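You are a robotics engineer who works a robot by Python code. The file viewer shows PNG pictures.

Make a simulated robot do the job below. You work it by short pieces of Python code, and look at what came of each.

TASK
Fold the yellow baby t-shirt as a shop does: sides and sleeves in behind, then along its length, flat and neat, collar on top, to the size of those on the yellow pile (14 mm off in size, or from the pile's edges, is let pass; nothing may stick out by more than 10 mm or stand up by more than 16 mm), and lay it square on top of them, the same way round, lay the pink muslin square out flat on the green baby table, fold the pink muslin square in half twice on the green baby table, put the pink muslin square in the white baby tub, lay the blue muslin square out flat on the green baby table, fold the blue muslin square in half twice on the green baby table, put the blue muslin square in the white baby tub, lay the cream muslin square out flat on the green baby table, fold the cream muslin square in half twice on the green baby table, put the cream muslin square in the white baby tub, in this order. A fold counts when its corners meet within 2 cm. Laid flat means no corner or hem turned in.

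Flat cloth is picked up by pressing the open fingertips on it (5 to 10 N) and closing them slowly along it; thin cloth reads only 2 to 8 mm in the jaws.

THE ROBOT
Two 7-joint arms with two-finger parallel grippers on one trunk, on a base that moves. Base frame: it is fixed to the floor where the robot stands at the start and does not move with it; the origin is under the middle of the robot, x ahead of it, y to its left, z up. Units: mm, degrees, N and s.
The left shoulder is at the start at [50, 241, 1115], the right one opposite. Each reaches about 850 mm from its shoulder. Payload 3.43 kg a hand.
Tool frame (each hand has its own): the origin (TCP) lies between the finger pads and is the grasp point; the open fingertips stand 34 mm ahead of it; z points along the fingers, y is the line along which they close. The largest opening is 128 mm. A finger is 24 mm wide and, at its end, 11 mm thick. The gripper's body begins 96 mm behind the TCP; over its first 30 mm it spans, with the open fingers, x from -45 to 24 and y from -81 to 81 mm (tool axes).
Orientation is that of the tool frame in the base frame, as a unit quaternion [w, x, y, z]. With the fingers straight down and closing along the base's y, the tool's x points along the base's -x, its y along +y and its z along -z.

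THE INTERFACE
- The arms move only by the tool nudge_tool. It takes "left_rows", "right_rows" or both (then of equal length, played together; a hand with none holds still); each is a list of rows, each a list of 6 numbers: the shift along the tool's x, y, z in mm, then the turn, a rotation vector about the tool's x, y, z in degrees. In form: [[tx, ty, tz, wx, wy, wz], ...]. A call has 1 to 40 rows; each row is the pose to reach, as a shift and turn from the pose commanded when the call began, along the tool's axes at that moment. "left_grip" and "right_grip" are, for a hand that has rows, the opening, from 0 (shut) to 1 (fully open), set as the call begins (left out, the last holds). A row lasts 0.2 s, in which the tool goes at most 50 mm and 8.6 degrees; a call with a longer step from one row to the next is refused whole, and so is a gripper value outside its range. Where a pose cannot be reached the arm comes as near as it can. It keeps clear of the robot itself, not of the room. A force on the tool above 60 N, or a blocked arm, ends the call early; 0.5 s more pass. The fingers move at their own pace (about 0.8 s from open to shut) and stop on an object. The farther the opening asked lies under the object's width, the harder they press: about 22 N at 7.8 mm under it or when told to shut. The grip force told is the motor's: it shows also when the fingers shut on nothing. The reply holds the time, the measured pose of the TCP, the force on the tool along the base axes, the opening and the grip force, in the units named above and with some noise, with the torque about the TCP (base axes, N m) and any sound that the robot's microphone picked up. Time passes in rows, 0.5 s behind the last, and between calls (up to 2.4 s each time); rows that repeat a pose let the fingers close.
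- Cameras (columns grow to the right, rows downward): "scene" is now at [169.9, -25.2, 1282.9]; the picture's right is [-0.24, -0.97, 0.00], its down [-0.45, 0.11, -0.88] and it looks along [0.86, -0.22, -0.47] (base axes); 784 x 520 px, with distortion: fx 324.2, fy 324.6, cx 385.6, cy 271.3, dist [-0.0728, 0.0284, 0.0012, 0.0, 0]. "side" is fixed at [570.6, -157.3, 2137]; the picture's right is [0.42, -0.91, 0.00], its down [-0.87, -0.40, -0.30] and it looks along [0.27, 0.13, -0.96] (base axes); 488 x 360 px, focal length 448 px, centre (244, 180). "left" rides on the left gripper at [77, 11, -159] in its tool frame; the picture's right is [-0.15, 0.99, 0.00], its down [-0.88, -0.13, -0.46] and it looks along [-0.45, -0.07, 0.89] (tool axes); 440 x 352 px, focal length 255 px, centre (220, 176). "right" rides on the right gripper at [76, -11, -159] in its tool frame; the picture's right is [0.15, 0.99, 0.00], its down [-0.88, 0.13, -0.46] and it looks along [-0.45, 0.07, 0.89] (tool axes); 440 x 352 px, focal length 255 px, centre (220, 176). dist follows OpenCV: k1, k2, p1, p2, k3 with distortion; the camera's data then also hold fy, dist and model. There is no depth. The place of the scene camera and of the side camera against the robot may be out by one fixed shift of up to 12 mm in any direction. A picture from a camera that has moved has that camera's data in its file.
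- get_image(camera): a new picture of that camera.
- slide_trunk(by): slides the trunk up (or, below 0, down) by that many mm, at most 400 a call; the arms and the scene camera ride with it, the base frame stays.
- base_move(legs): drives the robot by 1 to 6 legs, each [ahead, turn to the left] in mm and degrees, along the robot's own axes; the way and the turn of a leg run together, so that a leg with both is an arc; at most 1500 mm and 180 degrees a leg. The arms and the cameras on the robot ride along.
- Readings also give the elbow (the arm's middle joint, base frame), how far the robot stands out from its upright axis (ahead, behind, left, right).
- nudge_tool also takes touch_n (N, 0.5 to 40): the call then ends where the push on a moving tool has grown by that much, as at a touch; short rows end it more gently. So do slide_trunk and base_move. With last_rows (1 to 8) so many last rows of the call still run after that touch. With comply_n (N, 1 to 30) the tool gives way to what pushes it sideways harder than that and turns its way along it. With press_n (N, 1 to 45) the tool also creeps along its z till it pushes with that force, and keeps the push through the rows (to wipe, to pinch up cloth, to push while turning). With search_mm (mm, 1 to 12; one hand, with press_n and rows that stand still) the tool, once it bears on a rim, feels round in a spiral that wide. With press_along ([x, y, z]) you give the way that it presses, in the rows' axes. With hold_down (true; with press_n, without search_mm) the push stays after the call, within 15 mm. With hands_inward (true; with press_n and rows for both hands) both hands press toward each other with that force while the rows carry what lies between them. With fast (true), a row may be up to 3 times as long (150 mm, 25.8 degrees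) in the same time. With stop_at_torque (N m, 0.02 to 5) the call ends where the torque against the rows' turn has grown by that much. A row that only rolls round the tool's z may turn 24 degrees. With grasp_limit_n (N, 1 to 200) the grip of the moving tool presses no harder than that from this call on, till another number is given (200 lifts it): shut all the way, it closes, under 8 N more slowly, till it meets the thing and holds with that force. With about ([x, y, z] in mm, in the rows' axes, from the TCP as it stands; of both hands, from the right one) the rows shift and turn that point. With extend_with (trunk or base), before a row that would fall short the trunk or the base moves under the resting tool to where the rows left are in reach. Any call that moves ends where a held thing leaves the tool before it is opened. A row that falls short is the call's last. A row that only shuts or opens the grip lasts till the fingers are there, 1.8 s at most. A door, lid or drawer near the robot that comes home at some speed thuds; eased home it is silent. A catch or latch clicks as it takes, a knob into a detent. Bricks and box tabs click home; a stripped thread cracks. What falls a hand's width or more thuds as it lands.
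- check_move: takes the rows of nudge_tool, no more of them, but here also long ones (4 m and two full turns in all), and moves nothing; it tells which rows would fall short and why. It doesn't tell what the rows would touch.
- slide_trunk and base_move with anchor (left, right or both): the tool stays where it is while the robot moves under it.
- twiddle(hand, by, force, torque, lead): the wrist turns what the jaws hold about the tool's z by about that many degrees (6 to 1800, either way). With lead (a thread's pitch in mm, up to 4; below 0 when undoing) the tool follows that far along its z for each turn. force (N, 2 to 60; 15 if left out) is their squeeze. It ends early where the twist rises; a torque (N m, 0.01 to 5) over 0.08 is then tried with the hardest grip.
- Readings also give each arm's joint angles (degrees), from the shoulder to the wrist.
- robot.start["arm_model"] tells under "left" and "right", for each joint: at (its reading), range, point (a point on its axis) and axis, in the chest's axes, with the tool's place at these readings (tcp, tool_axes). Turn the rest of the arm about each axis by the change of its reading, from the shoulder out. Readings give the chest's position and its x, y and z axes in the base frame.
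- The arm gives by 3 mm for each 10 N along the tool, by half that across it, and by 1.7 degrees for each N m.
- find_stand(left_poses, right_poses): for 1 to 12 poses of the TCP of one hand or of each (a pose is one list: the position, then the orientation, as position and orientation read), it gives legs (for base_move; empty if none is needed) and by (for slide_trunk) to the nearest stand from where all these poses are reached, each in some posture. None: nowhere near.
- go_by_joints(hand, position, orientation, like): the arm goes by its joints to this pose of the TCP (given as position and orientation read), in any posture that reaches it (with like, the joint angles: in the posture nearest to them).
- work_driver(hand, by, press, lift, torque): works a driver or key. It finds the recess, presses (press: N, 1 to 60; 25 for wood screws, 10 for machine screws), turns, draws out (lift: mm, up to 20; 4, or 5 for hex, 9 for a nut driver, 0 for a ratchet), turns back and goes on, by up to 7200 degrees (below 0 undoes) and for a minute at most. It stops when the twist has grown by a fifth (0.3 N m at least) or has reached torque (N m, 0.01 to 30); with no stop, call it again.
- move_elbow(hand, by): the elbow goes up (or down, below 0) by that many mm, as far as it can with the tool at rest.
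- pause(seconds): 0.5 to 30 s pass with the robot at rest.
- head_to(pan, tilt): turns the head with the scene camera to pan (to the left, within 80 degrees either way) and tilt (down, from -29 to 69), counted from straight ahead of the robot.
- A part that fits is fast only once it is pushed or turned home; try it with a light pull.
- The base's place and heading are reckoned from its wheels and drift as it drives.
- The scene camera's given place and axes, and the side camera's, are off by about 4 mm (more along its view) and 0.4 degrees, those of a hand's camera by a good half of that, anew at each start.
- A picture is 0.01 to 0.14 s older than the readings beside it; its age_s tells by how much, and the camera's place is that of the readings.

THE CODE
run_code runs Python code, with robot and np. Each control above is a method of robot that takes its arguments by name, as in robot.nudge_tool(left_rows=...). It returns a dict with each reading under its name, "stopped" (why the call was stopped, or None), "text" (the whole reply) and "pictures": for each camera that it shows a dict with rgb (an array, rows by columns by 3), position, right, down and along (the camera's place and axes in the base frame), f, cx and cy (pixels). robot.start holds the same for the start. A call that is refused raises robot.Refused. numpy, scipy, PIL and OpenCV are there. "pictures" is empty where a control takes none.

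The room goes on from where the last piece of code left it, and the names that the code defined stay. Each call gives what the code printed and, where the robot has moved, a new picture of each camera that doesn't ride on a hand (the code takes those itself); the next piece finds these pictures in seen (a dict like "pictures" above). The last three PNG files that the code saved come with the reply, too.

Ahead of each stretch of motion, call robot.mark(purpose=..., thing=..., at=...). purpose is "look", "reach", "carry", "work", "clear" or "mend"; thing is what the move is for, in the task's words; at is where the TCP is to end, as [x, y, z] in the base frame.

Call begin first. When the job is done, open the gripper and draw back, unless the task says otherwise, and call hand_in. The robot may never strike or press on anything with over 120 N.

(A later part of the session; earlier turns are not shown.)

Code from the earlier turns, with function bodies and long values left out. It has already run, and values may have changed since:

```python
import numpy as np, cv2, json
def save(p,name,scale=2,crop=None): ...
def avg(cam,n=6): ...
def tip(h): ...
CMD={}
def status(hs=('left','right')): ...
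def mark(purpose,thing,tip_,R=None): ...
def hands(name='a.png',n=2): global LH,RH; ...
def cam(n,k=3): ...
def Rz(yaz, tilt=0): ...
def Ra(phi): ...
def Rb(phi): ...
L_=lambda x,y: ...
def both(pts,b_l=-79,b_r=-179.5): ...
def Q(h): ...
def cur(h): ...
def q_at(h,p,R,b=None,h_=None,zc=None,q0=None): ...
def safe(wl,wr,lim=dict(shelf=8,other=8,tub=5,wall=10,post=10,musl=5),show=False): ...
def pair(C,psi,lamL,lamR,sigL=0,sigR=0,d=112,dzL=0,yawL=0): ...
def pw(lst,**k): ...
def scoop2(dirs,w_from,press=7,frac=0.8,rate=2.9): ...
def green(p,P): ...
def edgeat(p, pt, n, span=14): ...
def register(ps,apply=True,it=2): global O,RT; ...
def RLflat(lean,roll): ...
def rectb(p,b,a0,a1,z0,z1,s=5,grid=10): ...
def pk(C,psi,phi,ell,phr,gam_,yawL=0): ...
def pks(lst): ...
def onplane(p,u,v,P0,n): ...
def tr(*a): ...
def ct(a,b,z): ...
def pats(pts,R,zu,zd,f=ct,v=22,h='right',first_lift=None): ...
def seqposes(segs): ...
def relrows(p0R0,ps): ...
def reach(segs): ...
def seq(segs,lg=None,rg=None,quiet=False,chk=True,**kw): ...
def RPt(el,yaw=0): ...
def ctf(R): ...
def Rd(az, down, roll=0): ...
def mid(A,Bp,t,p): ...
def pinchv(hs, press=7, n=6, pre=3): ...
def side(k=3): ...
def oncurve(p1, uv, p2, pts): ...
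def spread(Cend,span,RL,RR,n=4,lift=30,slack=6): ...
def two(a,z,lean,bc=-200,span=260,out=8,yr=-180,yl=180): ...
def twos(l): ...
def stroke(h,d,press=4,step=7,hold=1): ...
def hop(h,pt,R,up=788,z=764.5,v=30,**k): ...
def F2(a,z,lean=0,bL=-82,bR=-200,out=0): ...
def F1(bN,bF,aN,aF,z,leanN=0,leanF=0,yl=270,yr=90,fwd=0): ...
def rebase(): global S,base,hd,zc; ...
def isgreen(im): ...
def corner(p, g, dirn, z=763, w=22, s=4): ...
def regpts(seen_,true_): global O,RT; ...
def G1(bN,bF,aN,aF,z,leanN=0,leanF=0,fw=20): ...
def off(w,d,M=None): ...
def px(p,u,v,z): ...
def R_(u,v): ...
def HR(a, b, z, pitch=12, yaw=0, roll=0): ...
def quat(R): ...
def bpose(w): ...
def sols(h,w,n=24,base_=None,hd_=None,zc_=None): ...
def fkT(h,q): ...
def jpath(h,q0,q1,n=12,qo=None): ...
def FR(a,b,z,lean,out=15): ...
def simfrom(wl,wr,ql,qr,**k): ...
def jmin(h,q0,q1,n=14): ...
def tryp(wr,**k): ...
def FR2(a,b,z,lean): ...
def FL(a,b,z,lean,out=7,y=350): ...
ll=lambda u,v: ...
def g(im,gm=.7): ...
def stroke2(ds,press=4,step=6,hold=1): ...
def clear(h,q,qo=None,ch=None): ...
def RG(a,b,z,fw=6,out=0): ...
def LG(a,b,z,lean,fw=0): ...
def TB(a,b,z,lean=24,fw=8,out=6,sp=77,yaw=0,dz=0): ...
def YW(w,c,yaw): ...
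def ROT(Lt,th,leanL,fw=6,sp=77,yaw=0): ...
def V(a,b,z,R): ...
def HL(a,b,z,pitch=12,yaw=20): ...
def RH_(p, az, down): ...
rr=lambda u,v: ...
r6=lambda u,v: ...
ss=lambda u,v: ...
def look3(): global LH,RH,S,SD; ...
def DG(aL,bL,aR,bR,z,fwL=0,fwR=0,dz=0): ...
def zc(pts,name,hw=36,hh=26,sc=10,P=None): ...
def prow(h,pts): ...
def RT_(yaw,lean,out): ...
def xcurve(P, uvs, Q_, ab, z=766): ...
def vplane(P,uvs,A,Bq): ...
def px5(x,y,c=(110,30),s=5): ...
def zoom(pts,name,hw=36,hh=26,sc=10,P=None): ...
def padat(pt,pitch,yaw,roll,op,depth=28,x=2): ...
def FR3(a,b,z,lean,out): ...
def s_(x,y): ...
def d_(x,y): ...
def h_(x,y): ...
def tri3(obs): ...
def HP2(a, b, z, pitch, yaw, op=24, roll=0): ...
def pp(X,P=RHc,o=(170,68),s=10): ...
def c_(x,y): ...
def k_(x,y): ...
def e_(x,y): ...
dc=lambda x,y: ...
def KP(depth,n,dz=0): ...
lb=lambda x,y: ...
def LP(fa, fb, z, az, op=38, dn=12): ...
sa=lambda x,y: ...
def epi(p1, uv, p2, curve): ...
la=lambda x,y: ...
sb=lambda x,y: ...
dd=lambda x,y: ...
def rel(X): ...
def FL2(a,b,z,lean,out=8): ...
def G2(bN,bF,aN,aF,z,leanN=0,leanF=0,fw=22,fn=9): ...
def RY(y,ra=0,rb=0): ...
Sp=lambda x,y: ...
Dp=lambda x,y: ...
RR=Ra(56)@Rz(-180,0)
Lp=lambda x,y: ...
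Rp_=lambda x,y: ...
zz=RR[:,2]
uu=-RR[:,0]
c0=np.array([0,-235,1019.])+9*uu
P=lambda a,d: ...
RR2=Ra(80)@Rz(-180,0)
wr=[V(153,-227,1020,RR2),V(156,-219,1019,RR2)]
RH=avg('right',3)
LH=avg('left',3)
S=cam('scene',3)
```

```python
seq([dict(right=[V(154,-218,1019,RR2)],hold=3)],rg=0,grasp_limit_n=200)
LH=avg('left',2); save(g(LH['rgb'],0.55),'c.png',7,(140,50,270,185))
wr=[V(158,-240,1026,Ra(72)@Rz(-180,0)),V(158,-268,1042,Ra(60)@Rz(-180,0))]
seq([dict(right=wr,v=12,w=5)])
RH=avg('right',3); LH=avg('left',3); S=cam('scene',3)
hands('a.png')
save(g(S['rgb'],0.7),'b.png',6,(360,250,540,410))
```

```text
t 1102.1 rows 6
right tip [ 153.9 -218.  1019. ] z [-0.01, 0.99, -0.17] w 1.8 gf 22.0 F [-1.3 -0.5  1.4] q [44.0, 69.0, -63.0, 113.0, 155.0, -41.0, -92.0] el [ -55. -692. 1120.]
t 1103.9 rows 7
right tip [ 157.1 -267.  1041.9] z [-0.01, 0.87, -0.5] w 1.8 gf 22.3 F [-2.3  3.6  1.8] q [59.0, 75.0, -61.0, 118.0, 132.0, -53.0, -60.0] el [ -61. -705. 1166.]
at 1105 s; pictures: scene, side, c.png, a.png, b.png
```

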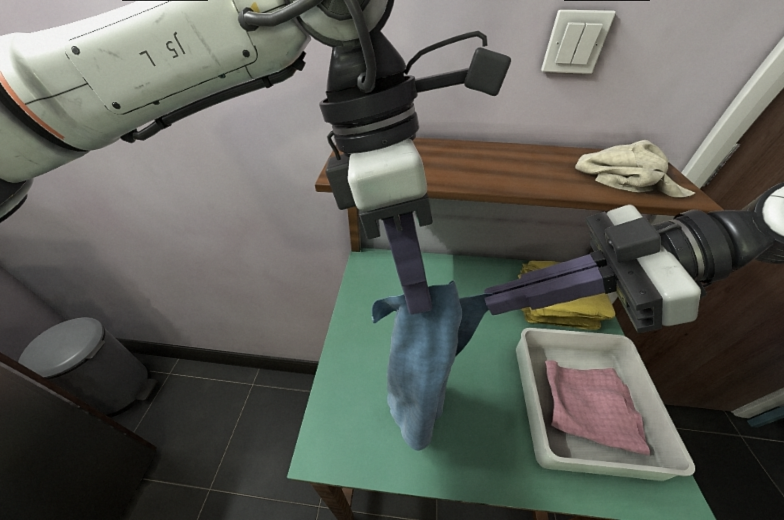

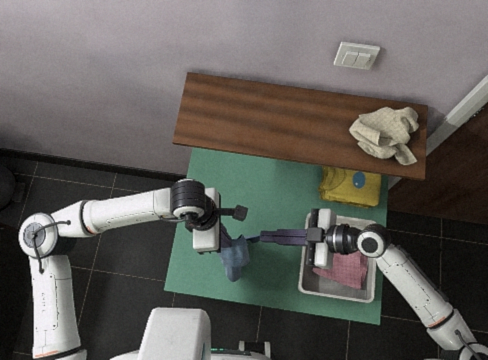

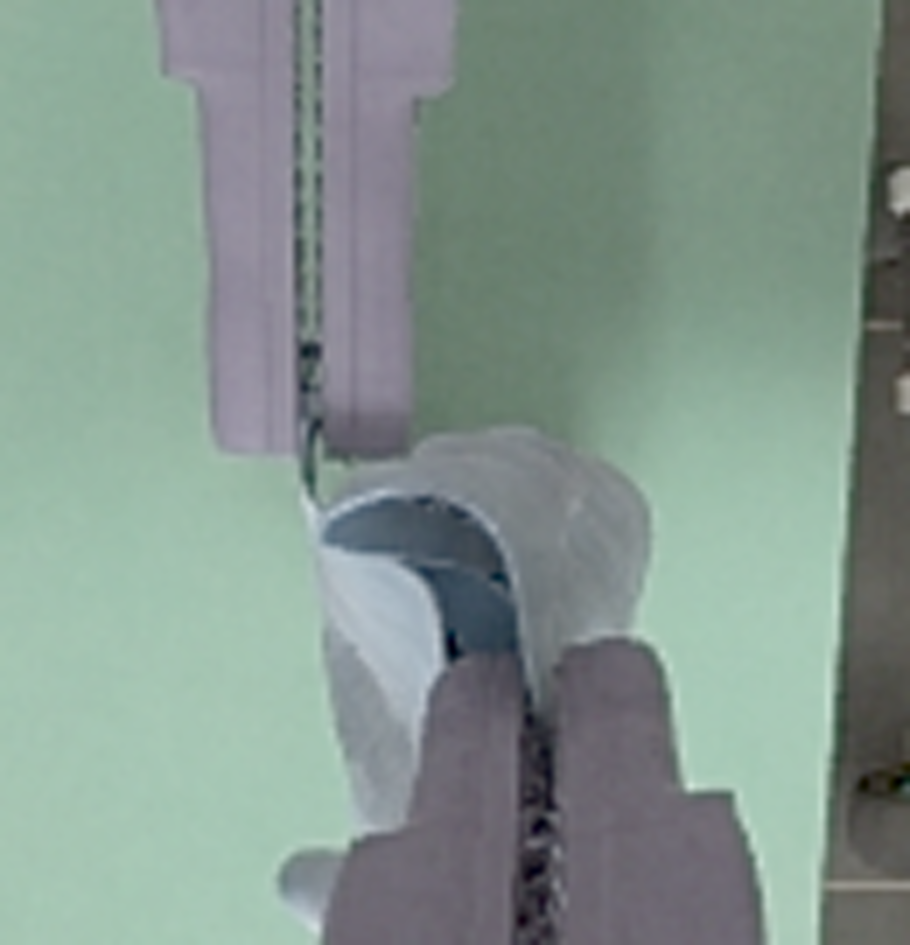

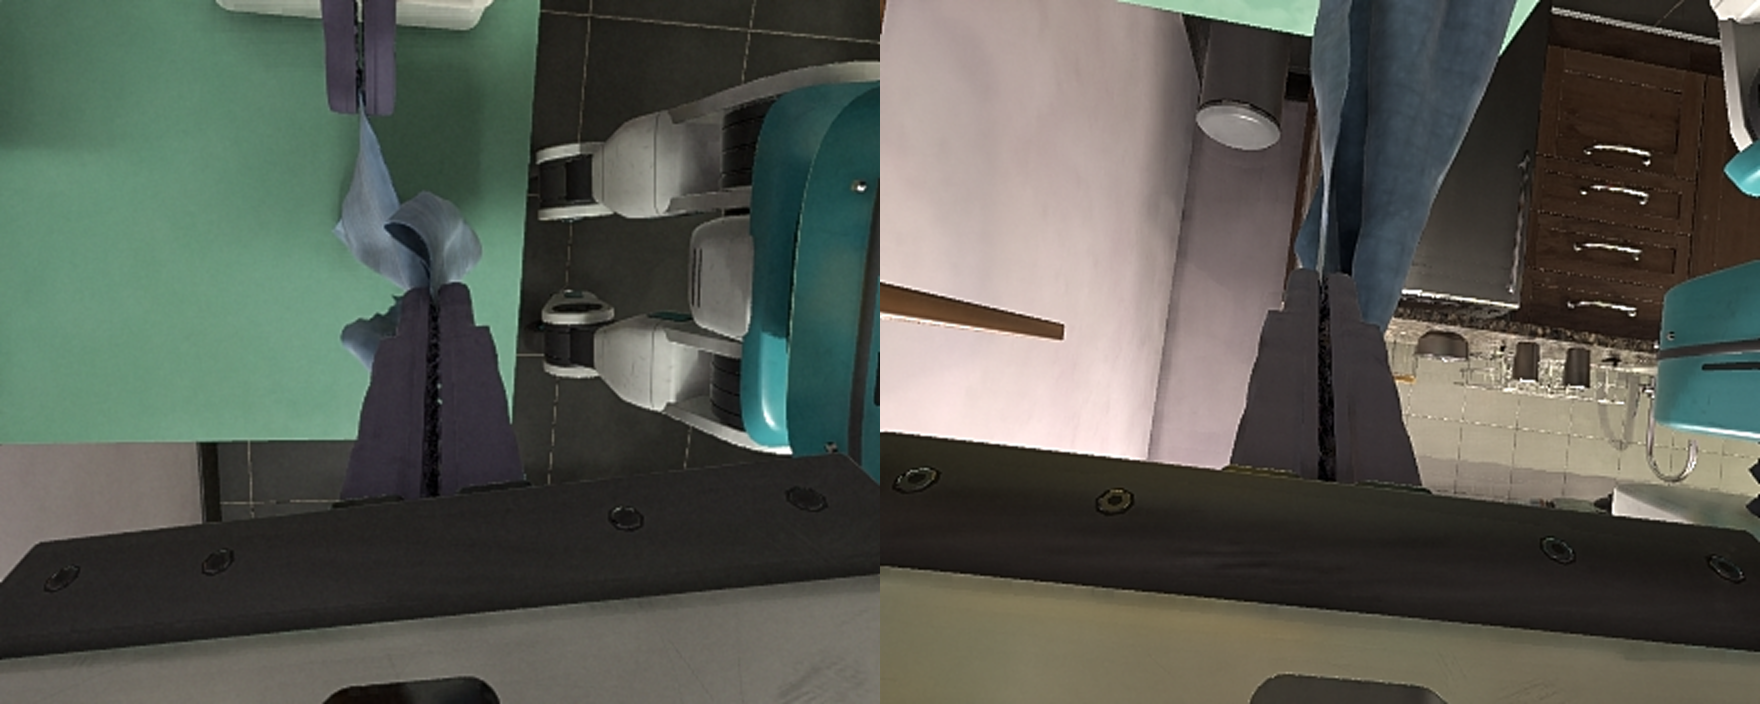

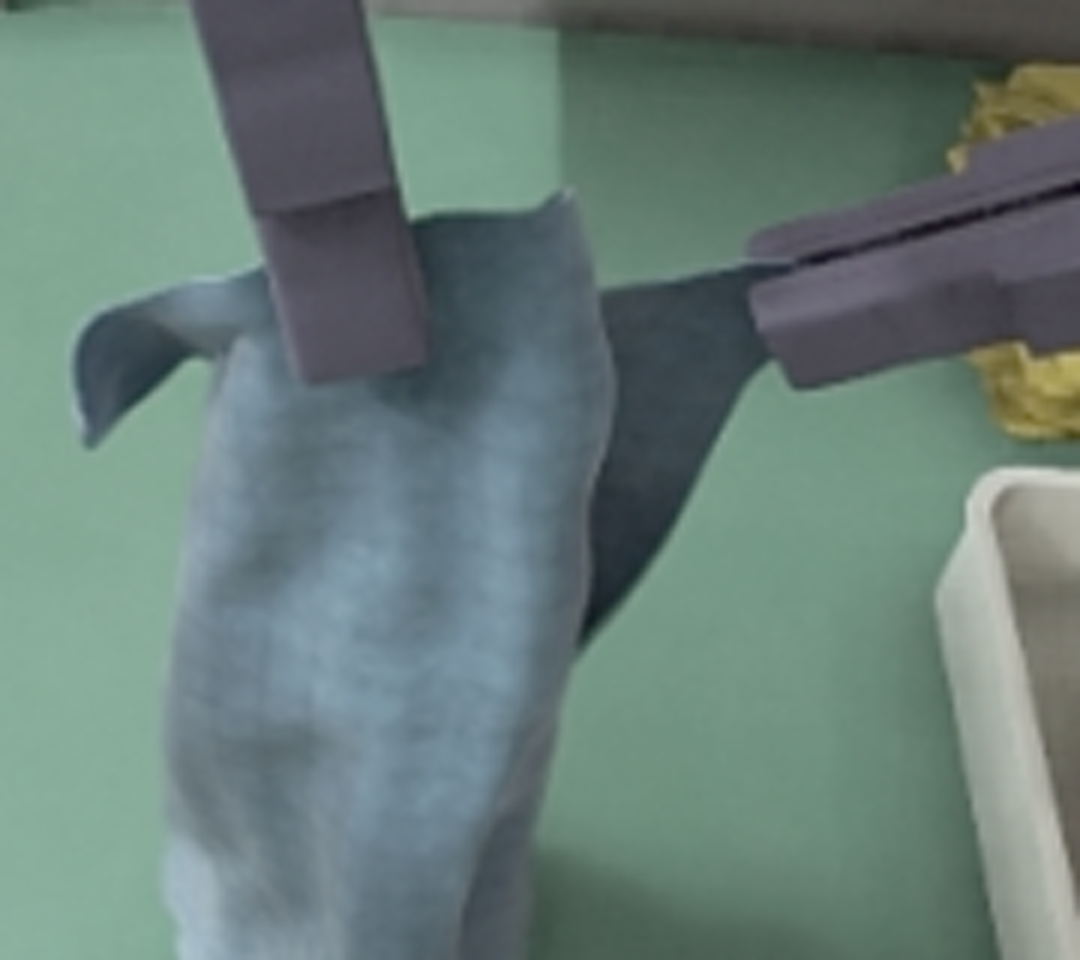

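```python
status(['left'])
r=seq([dict(right=[V(158,-280,1022,Ra(56)@Rz(-180,0))],v=5)],touch_n=9); print(r['stopped'])
status(['left'])
hands('a.png'); S=cam('scene',3)
save(g(S['rgb'],0.7),'b.png',6,(360,250,540,410))
```

```text
left tip [ 126.4 -186.3 1065.4] z [-0.11, -0.25, -0.96] w 2.4 gf 4.0 F [ 1.2 -3.7  1.7] q [96.0, 16.0, -76.0, 95.0, -73.0, 93.0, -3.0] el [  61.  154. 1244.]
t 1108.5 rows 7
right tip [ 158.  -279.4 1021.8] z [-0.0, 0.83, -0.56] w 1.8 gf 22.1 F [-1.6  0.4  1.9] q [59.0, 76.0, -62.0, 117.0, 128.0, -54.0, -59.0] el [ -63. -706. 1167.]
None
left tip [ 126.2 -185.3 1065.1] z [-0.11, -0.24, -0.96] w 2.2 gf 4.4 F [ 0.7 -1.6  1.4] q [96.0, 16.0, -76.0, 95.0, -73.0, 93.0, -3.0] el [  61.  154. 1244.]
at 1110 s; pictures: scene, side, a.png, b.png
```

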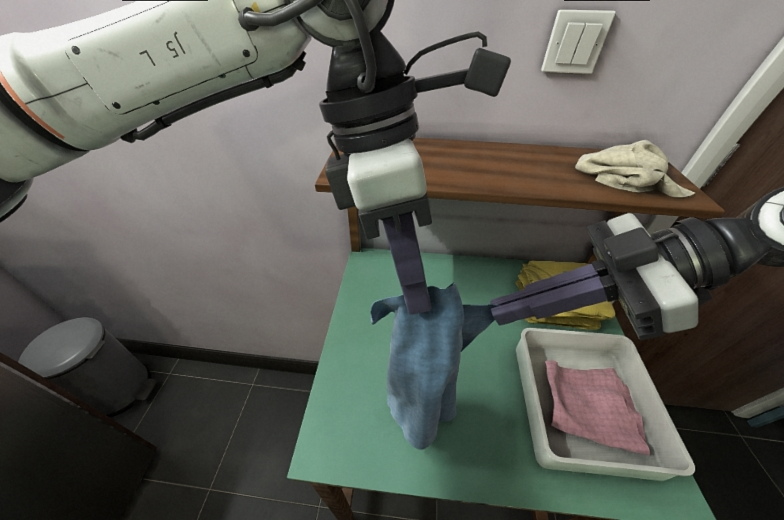

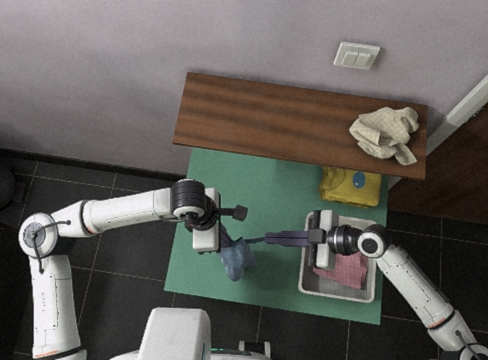

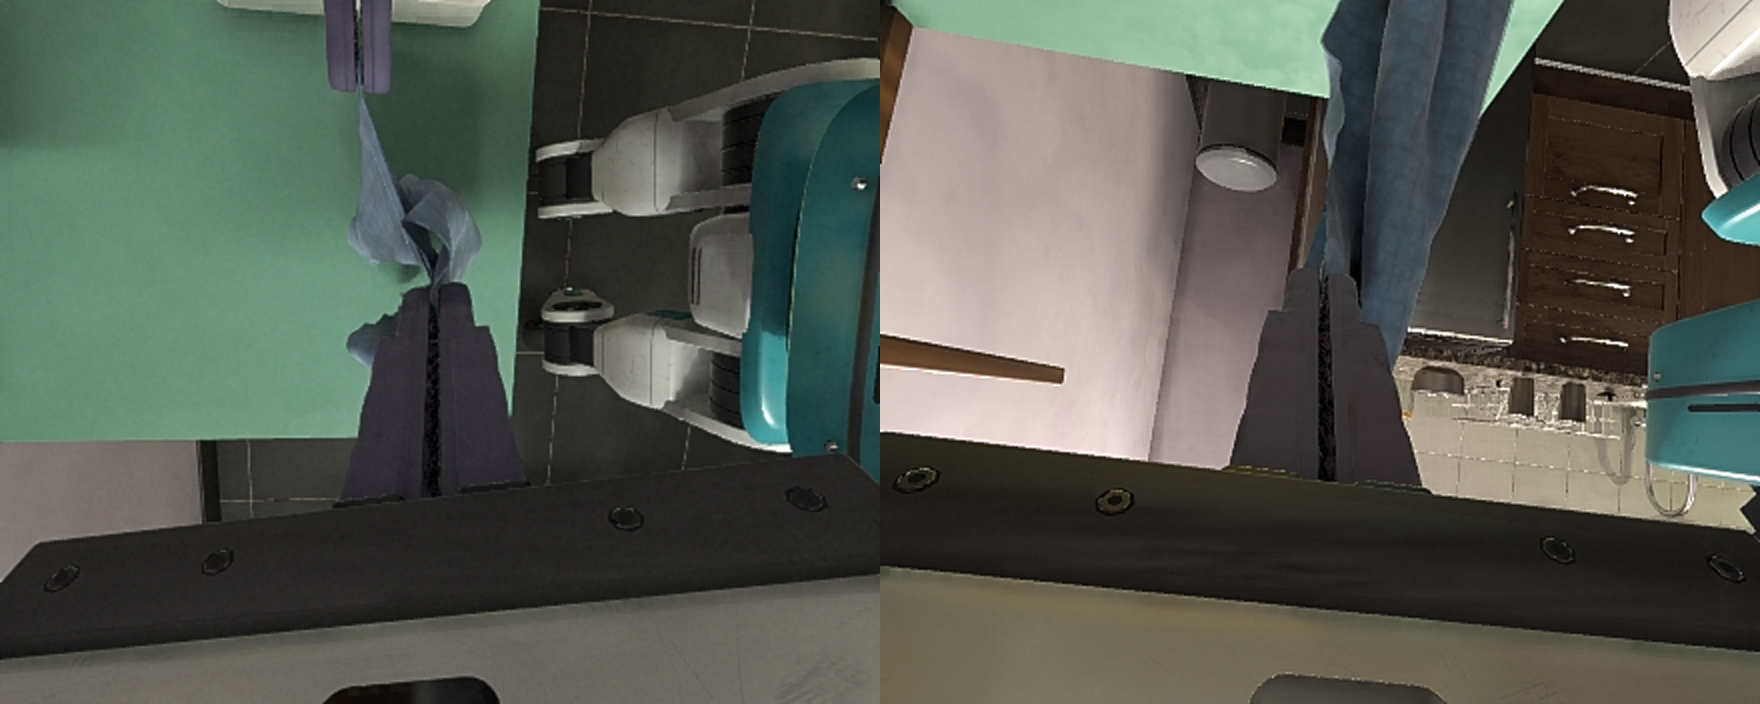

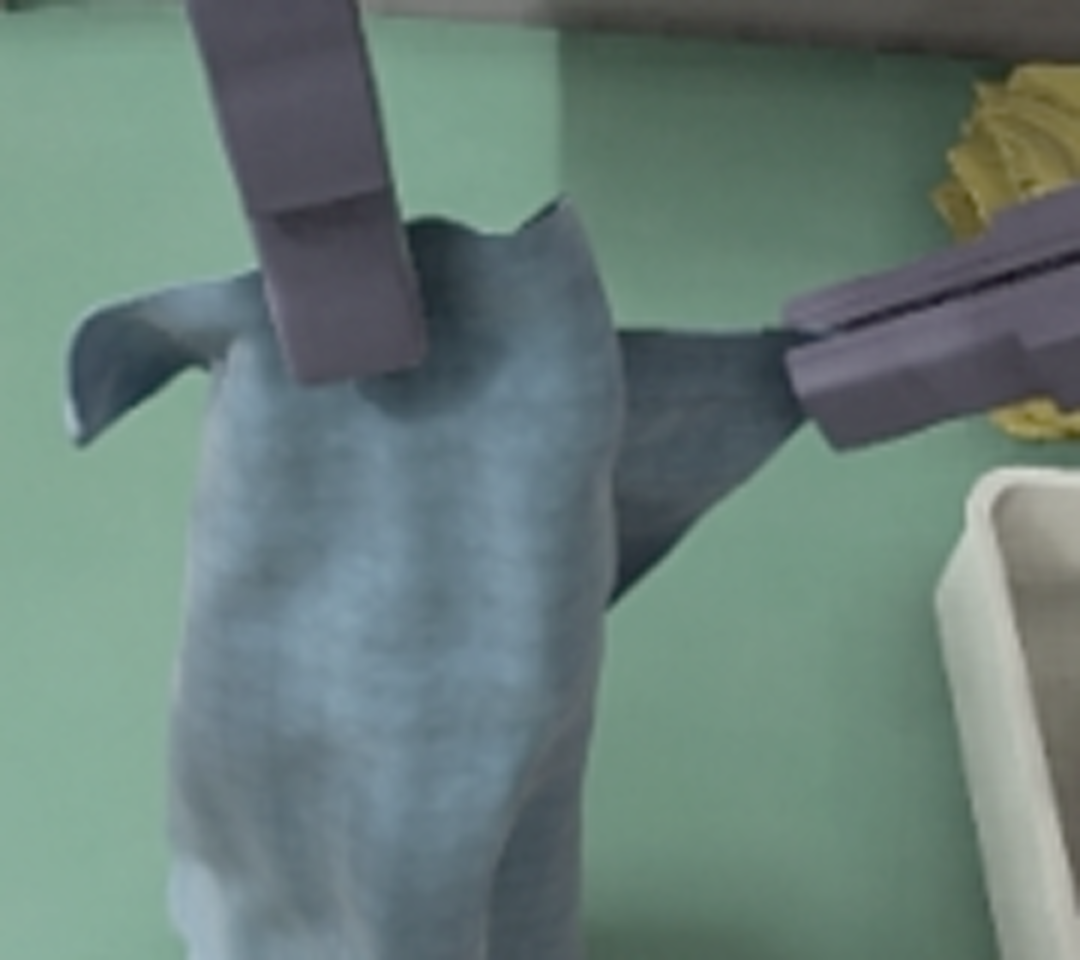

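```python
r=seq([dict(right=[V(156,-308,1008,Ra(50)@Rz(-180,0))],v=7)],touch_n=9); print(r['stopped'])
status(['left'])
hands('a.png'); S=cam('scene',3)
save(g(S['rgb'],0.7),'b.png',5,(350,250,560,440))
```

```text
t 1112.2 rows 7
right tip [ 156.6 -307.7 1007.9] z [-0.0, 0.77, -0.64] w 1.8 gf 22.2 F [-0.2 -1.5  0.5] q [60.0, 78.0, -62.0, 117.0, 124.0, -59.0, -57.0] el [ -71. -711. 1174.]
None
left tip [ 126.2 -185.1 1065.3] z [-0.11, -0.24, -0.96] w 1.8 gf 3.4 F [-0.2 -0.8  1.6] q [96.0, 16.0, -76.0, 95.0, -73.0, 93.0, -3.0] el [  61.  154. 1244.]
at 1113 s; pictures: scene, side, a.png, b.png
```

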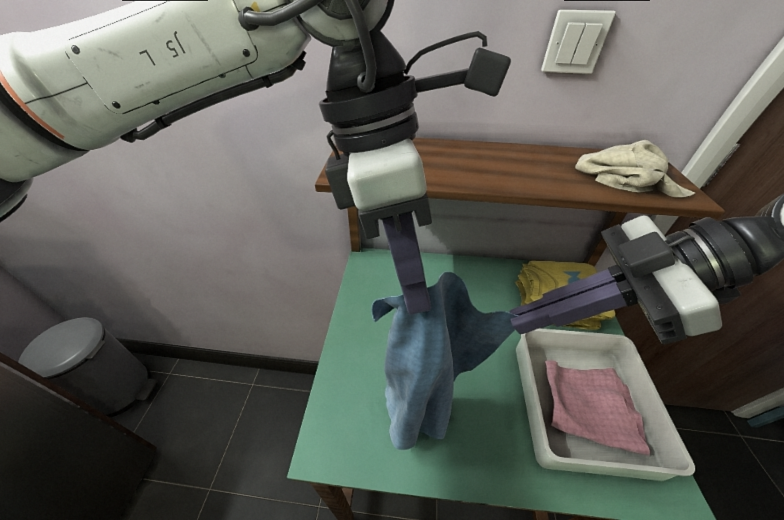

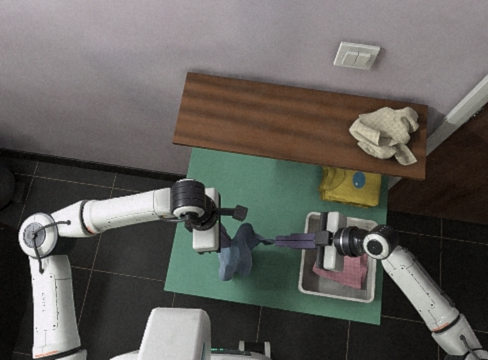

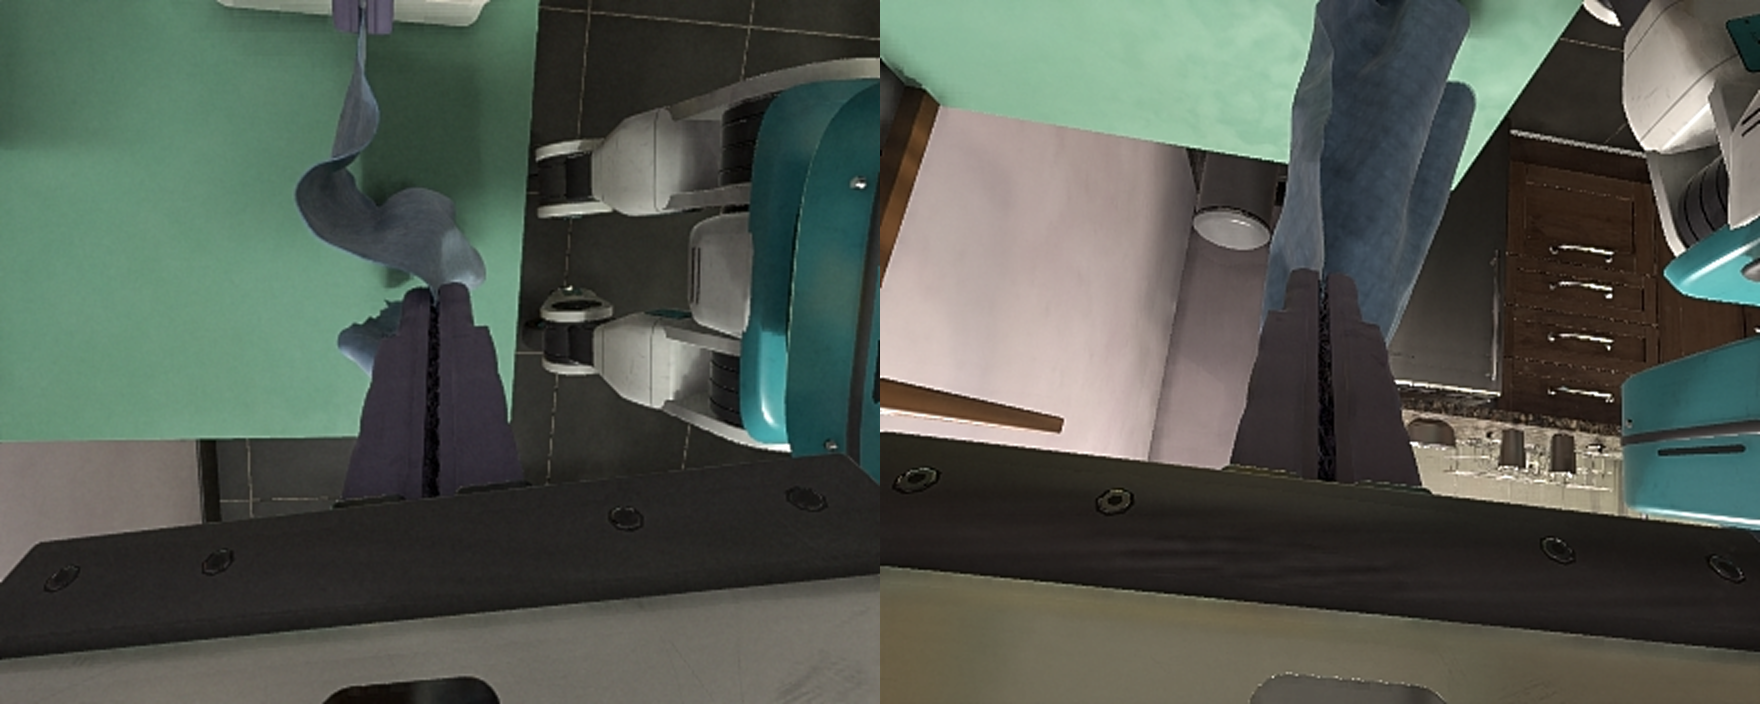

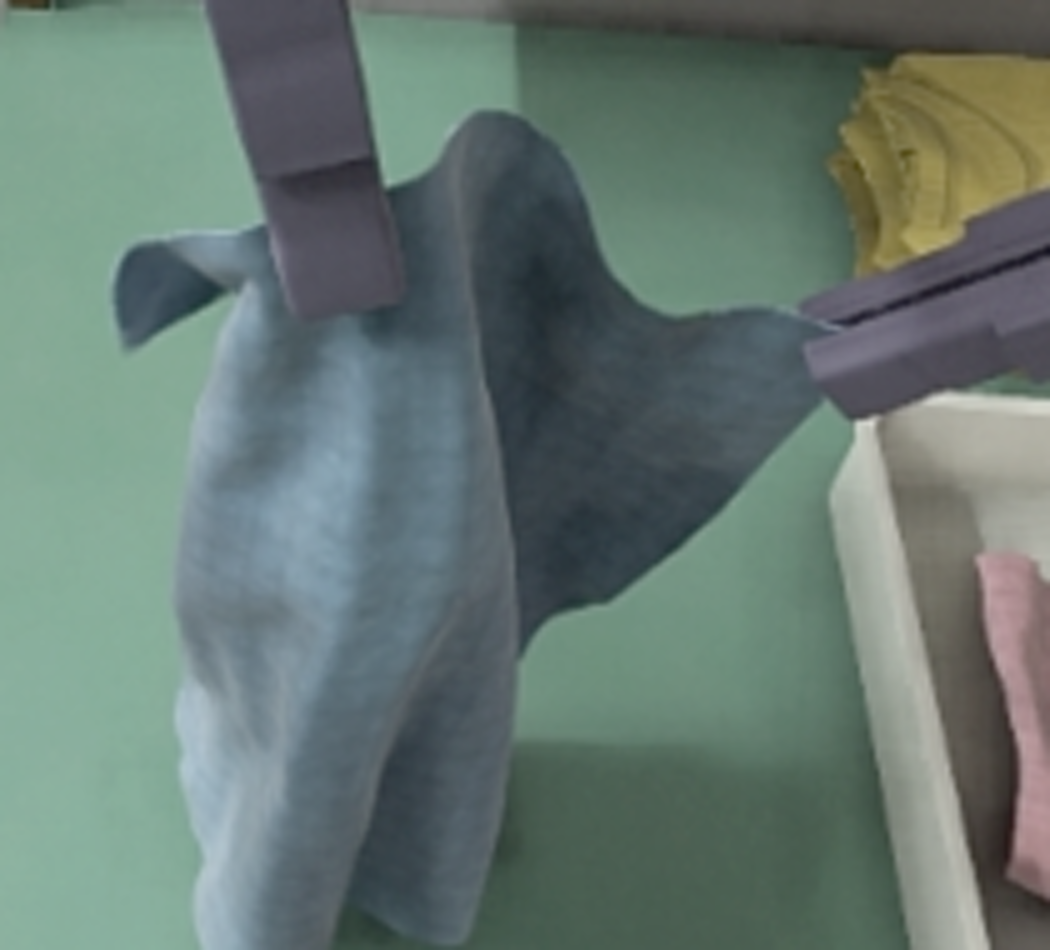

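```python
RLs=Rb(-14)@Ra(-8)@Rz(180,0); RRs=Rb(-14)@Ra(28)@Rz(-180,0)
wl,wr=spread((85,-215,1085),192,RLs,RRs,n=3,lift=5,slack=4)
safe(wl,wr); print(reach([dict(left=wl,right=wr,v=18)]))
mark('work','blue muslin square',wr[-1][0],wr[-1][1])
seq([dict(left=wl,right=wr,v=18)])
hands('a.png'); S=cam('scene',3)
save(g(S['rgb'],0.7),'b.png',3.2,(270,230,620,520))
```

```text
{'shelf': 126.0, 'musl': 161.0, 'tub': 188.0, 'table': 237.0, 'wall': 331.0, 'post': 360.0, 'pile': 258.0, 'other': 117.0}
(8, 'every row is in reach')
t 1117.7 rows 8
left tip [  84.5 -119.1 1085.4] z [-0.24, -0.14, -0.96] w 1.8 gf 2.7 F [ 0.9 -0.7  1.2] q [100.0, 22.0, -76.0, 99.0, -62.0, 101.0, -12.0] el [  45.  188. 1261.]
right tip [  85.5 -311.3 1085.2] z [-0.21, 0.47, -0.86] w 1.6 gf 21.6 F [-0.7 -1.   0.3] q [84.0, 64.0, -61.0, 120.0, 124.0, -91.0, -19.0] el [  -2. -675. 1201.]
at 1119 s; pictures: scene, side, a.png, b.png
```

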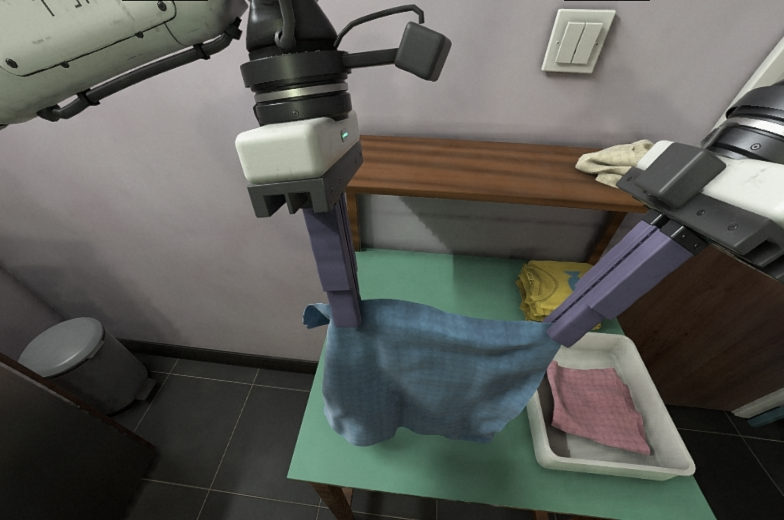

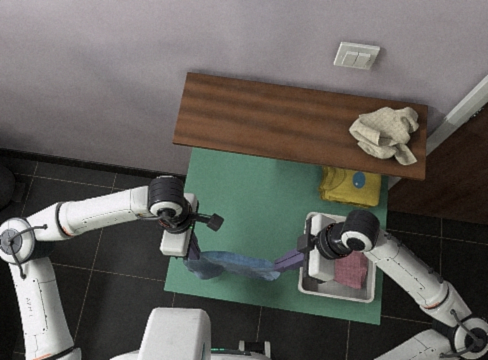

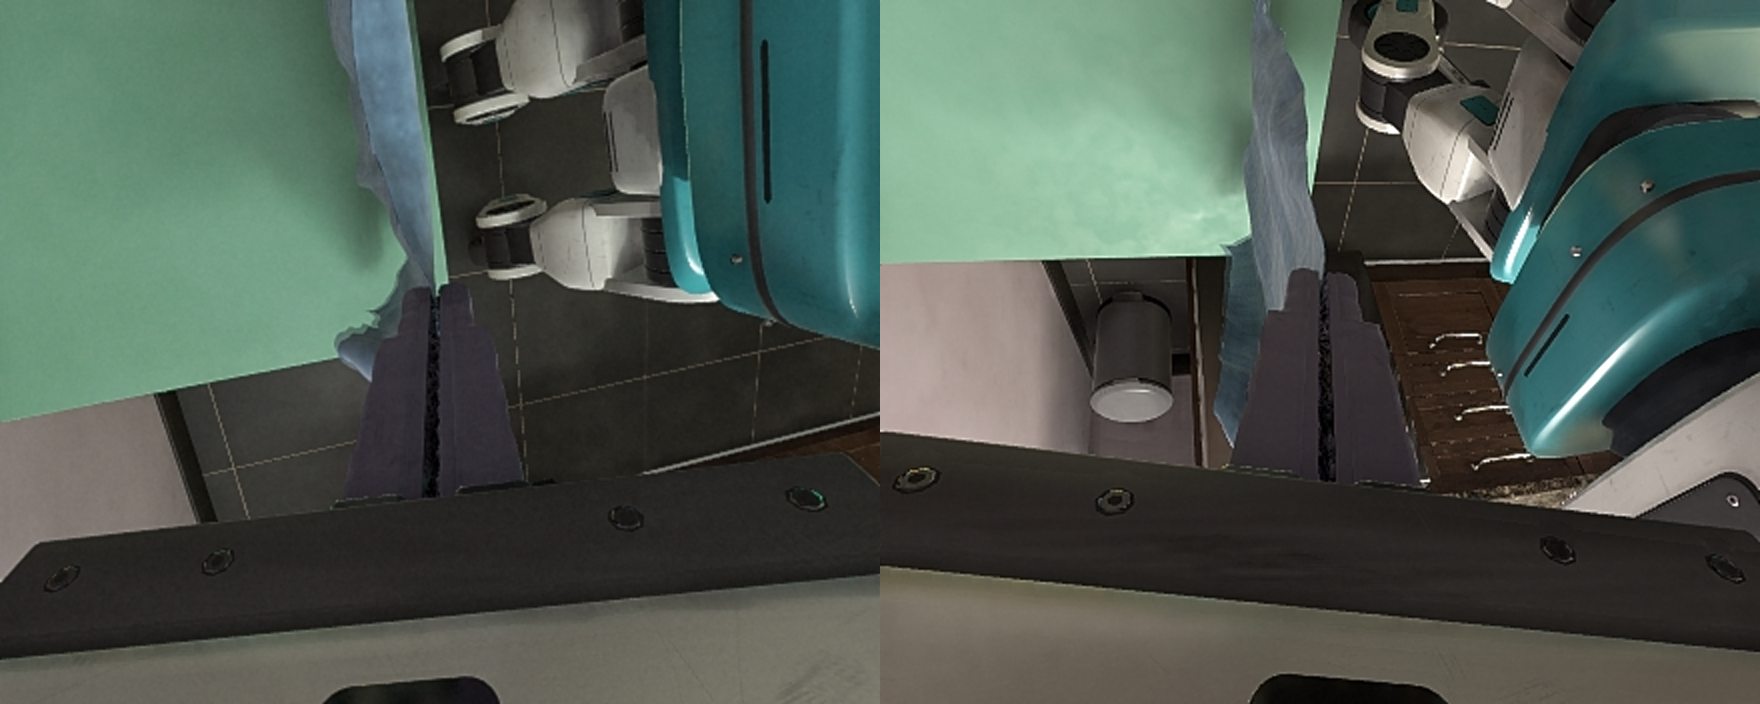

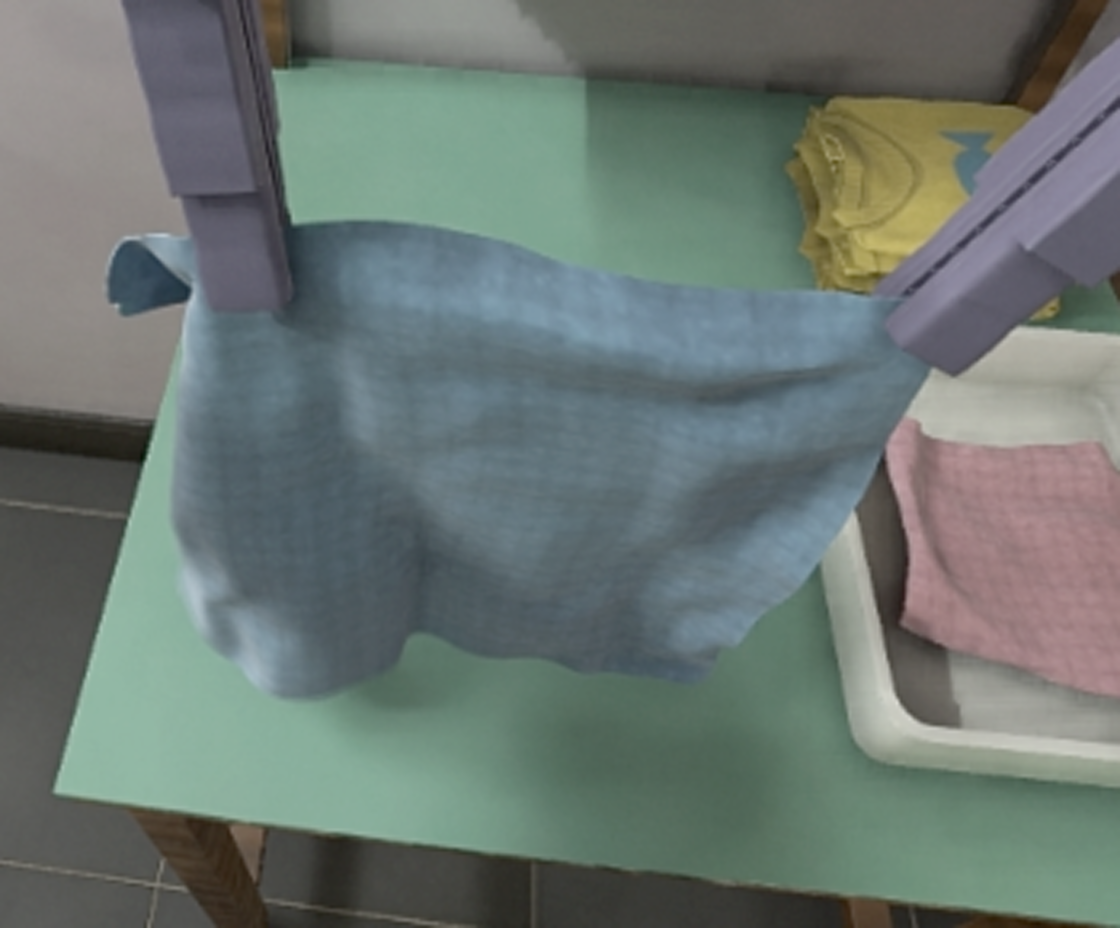

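```python
p=tip('left')
r=seq([dict(left=[V(p[0],p[1]+38,p[2],RLs)],v=5)],touch_n=10); print(r['stopped']); status(['right'])
print('span',np.linalg.norm(tip('left')-tip('right')).round(1))
hands('a.png'); S=cam('scene',3)
save(g(S['rgb'],0.7),'b.png',3.2,(230,230,600,520))
```

```text
t 1123.1 rows 10
left tip [  83.6  -82.9 1086. ] z [-0.24, -0.14, -0.96] w 1.8 gf 2.8 F [-0.9 -5.5  2. ] q [99.0, 28.0, -75.0, 102.0, -62.0, 103.0, -15.0] el [  30.  218. 1255.]
None
right tip [  85.2 -309.5 1085.5] z [-0.22, 0.48, -0.85] w 1.6 gf 22.3 F [-0.3  4.5 -0.1] q [84.0, 64.0, -61.0, 119.0, 124.0, -91.0, -19.0] el [  -1. -675. 1200.]
span 226.6
at 1124 s; pictures: scene, side, a.png, b.png
```

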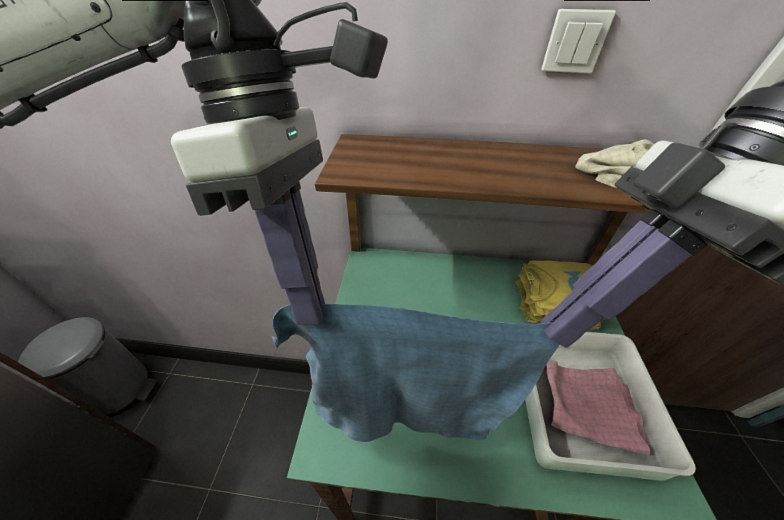

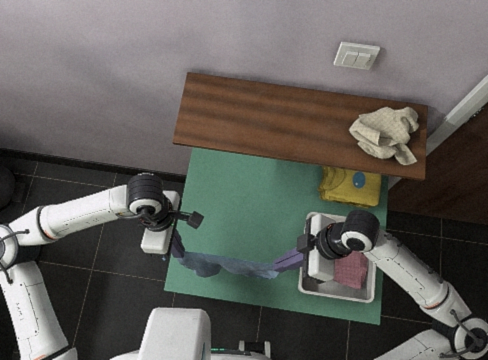

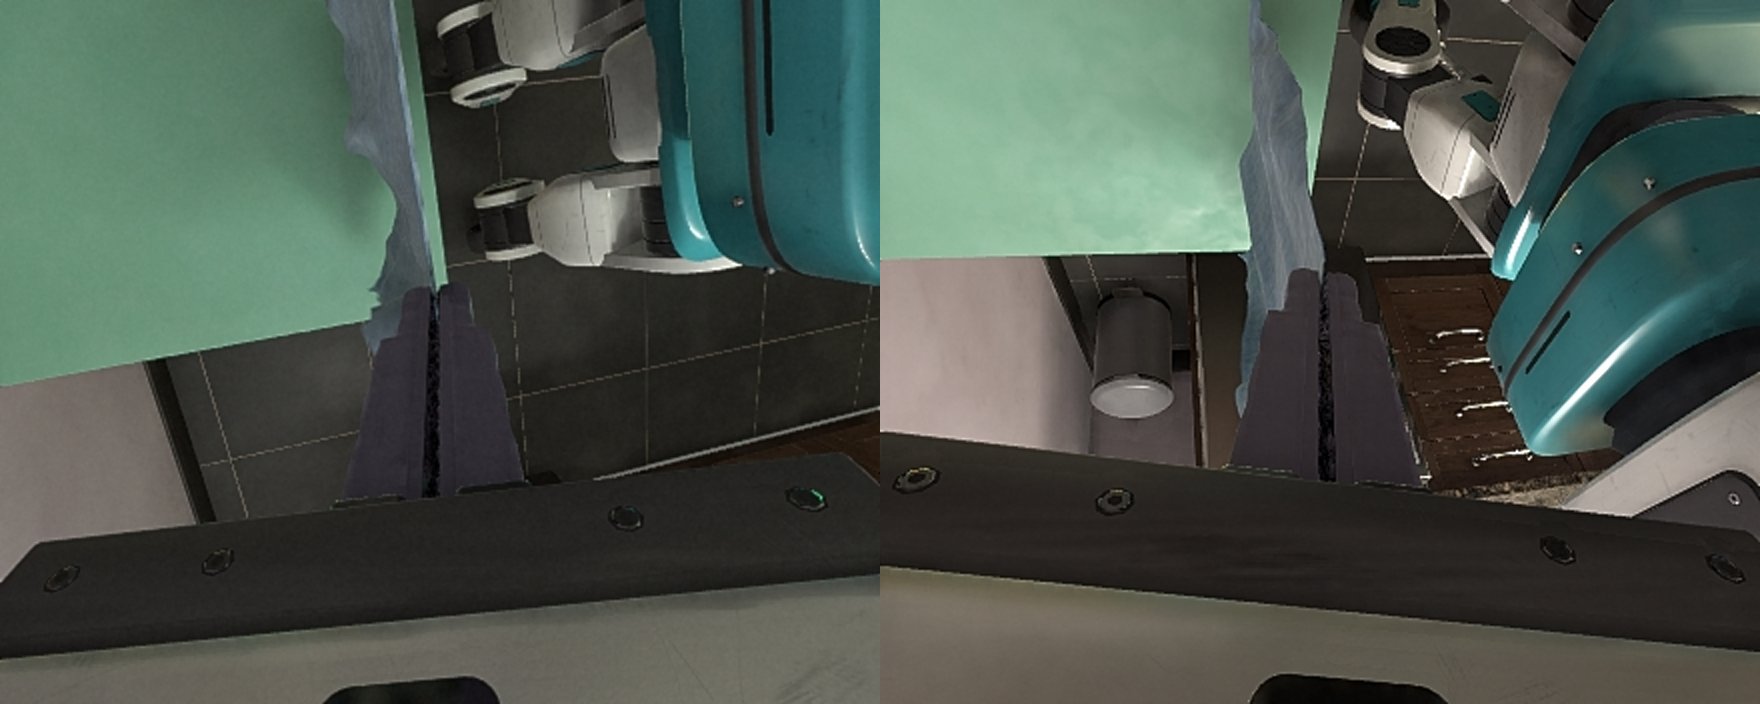

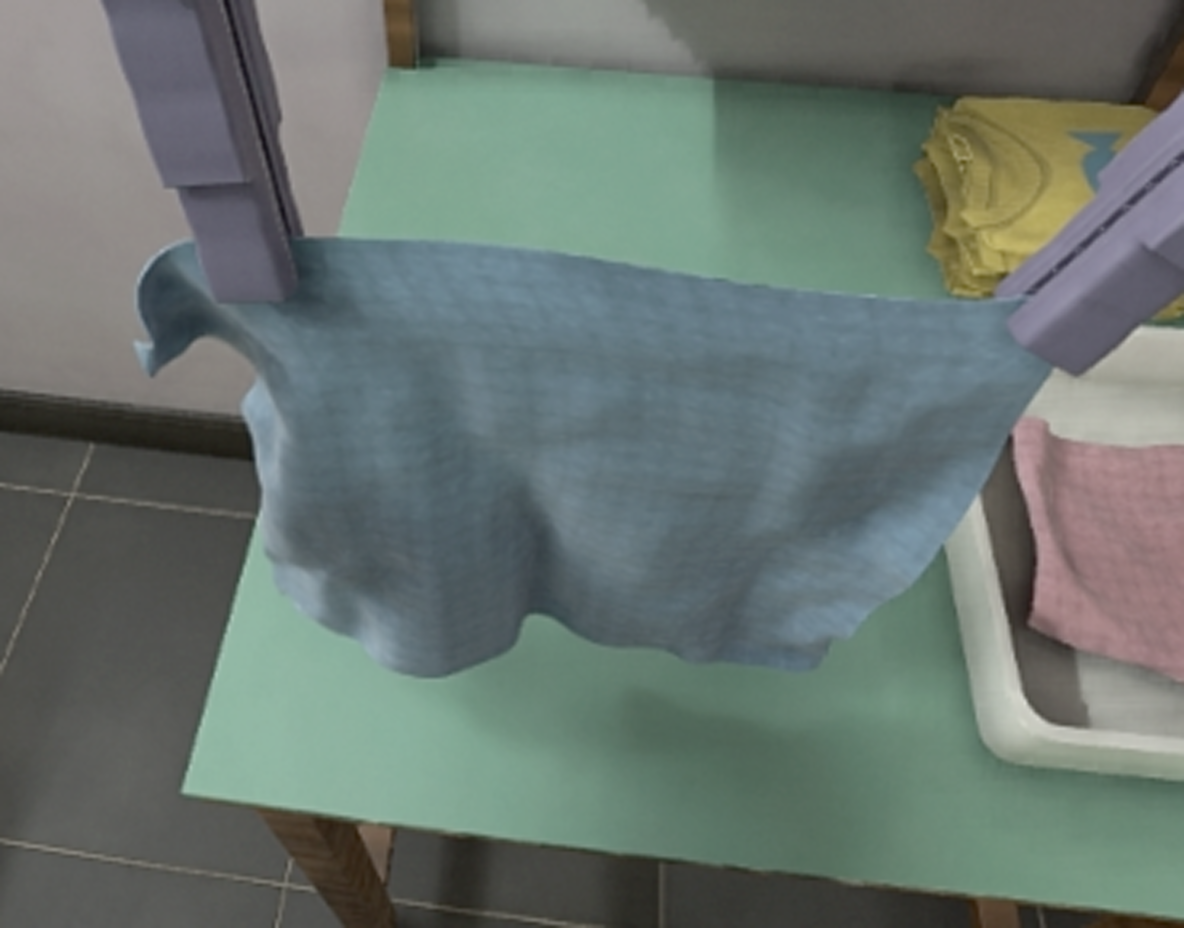

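```python
p=CMD['left'][0] if False else tip('left')
r=seq([dict(left=[V(p[0],p[1]+22,p[2],RLs)],v=4)],touch_n=6); print(r['stopped']); status(['right'])
print('span',np.linalg.norm(tip('left')-tip('right')).round(1))
S=cam('scene',3)
save(g(S['rgb'],0.7),'b.png',3.2,(230,230,600,520))
```

```text
t 1126.3 rows 8
left tip [  84.   -60.7 1085.4] z [-0.24, -0.14, -0.96] w 1.8 gf 2.9 F [-0.3 -6.5  1.8] q [102.0, 32.0, -79.0, 103.0, -60.0, 102.0, -19.0] el [  17.  235. 1266.]
None
right tip [  85.1 -309.5 1085.5] z [-0.22, 0.48, -0.85] w 1.6 gf 22.3 F [0.5 4.6 0.1] q [84.0, 64.0, -61.0, 119.0, 124.0, -91.0, -19.0] el [  -1. -675. 1200.]
span 248.8
at 1126 s; pictures: scene, side, b.png
```

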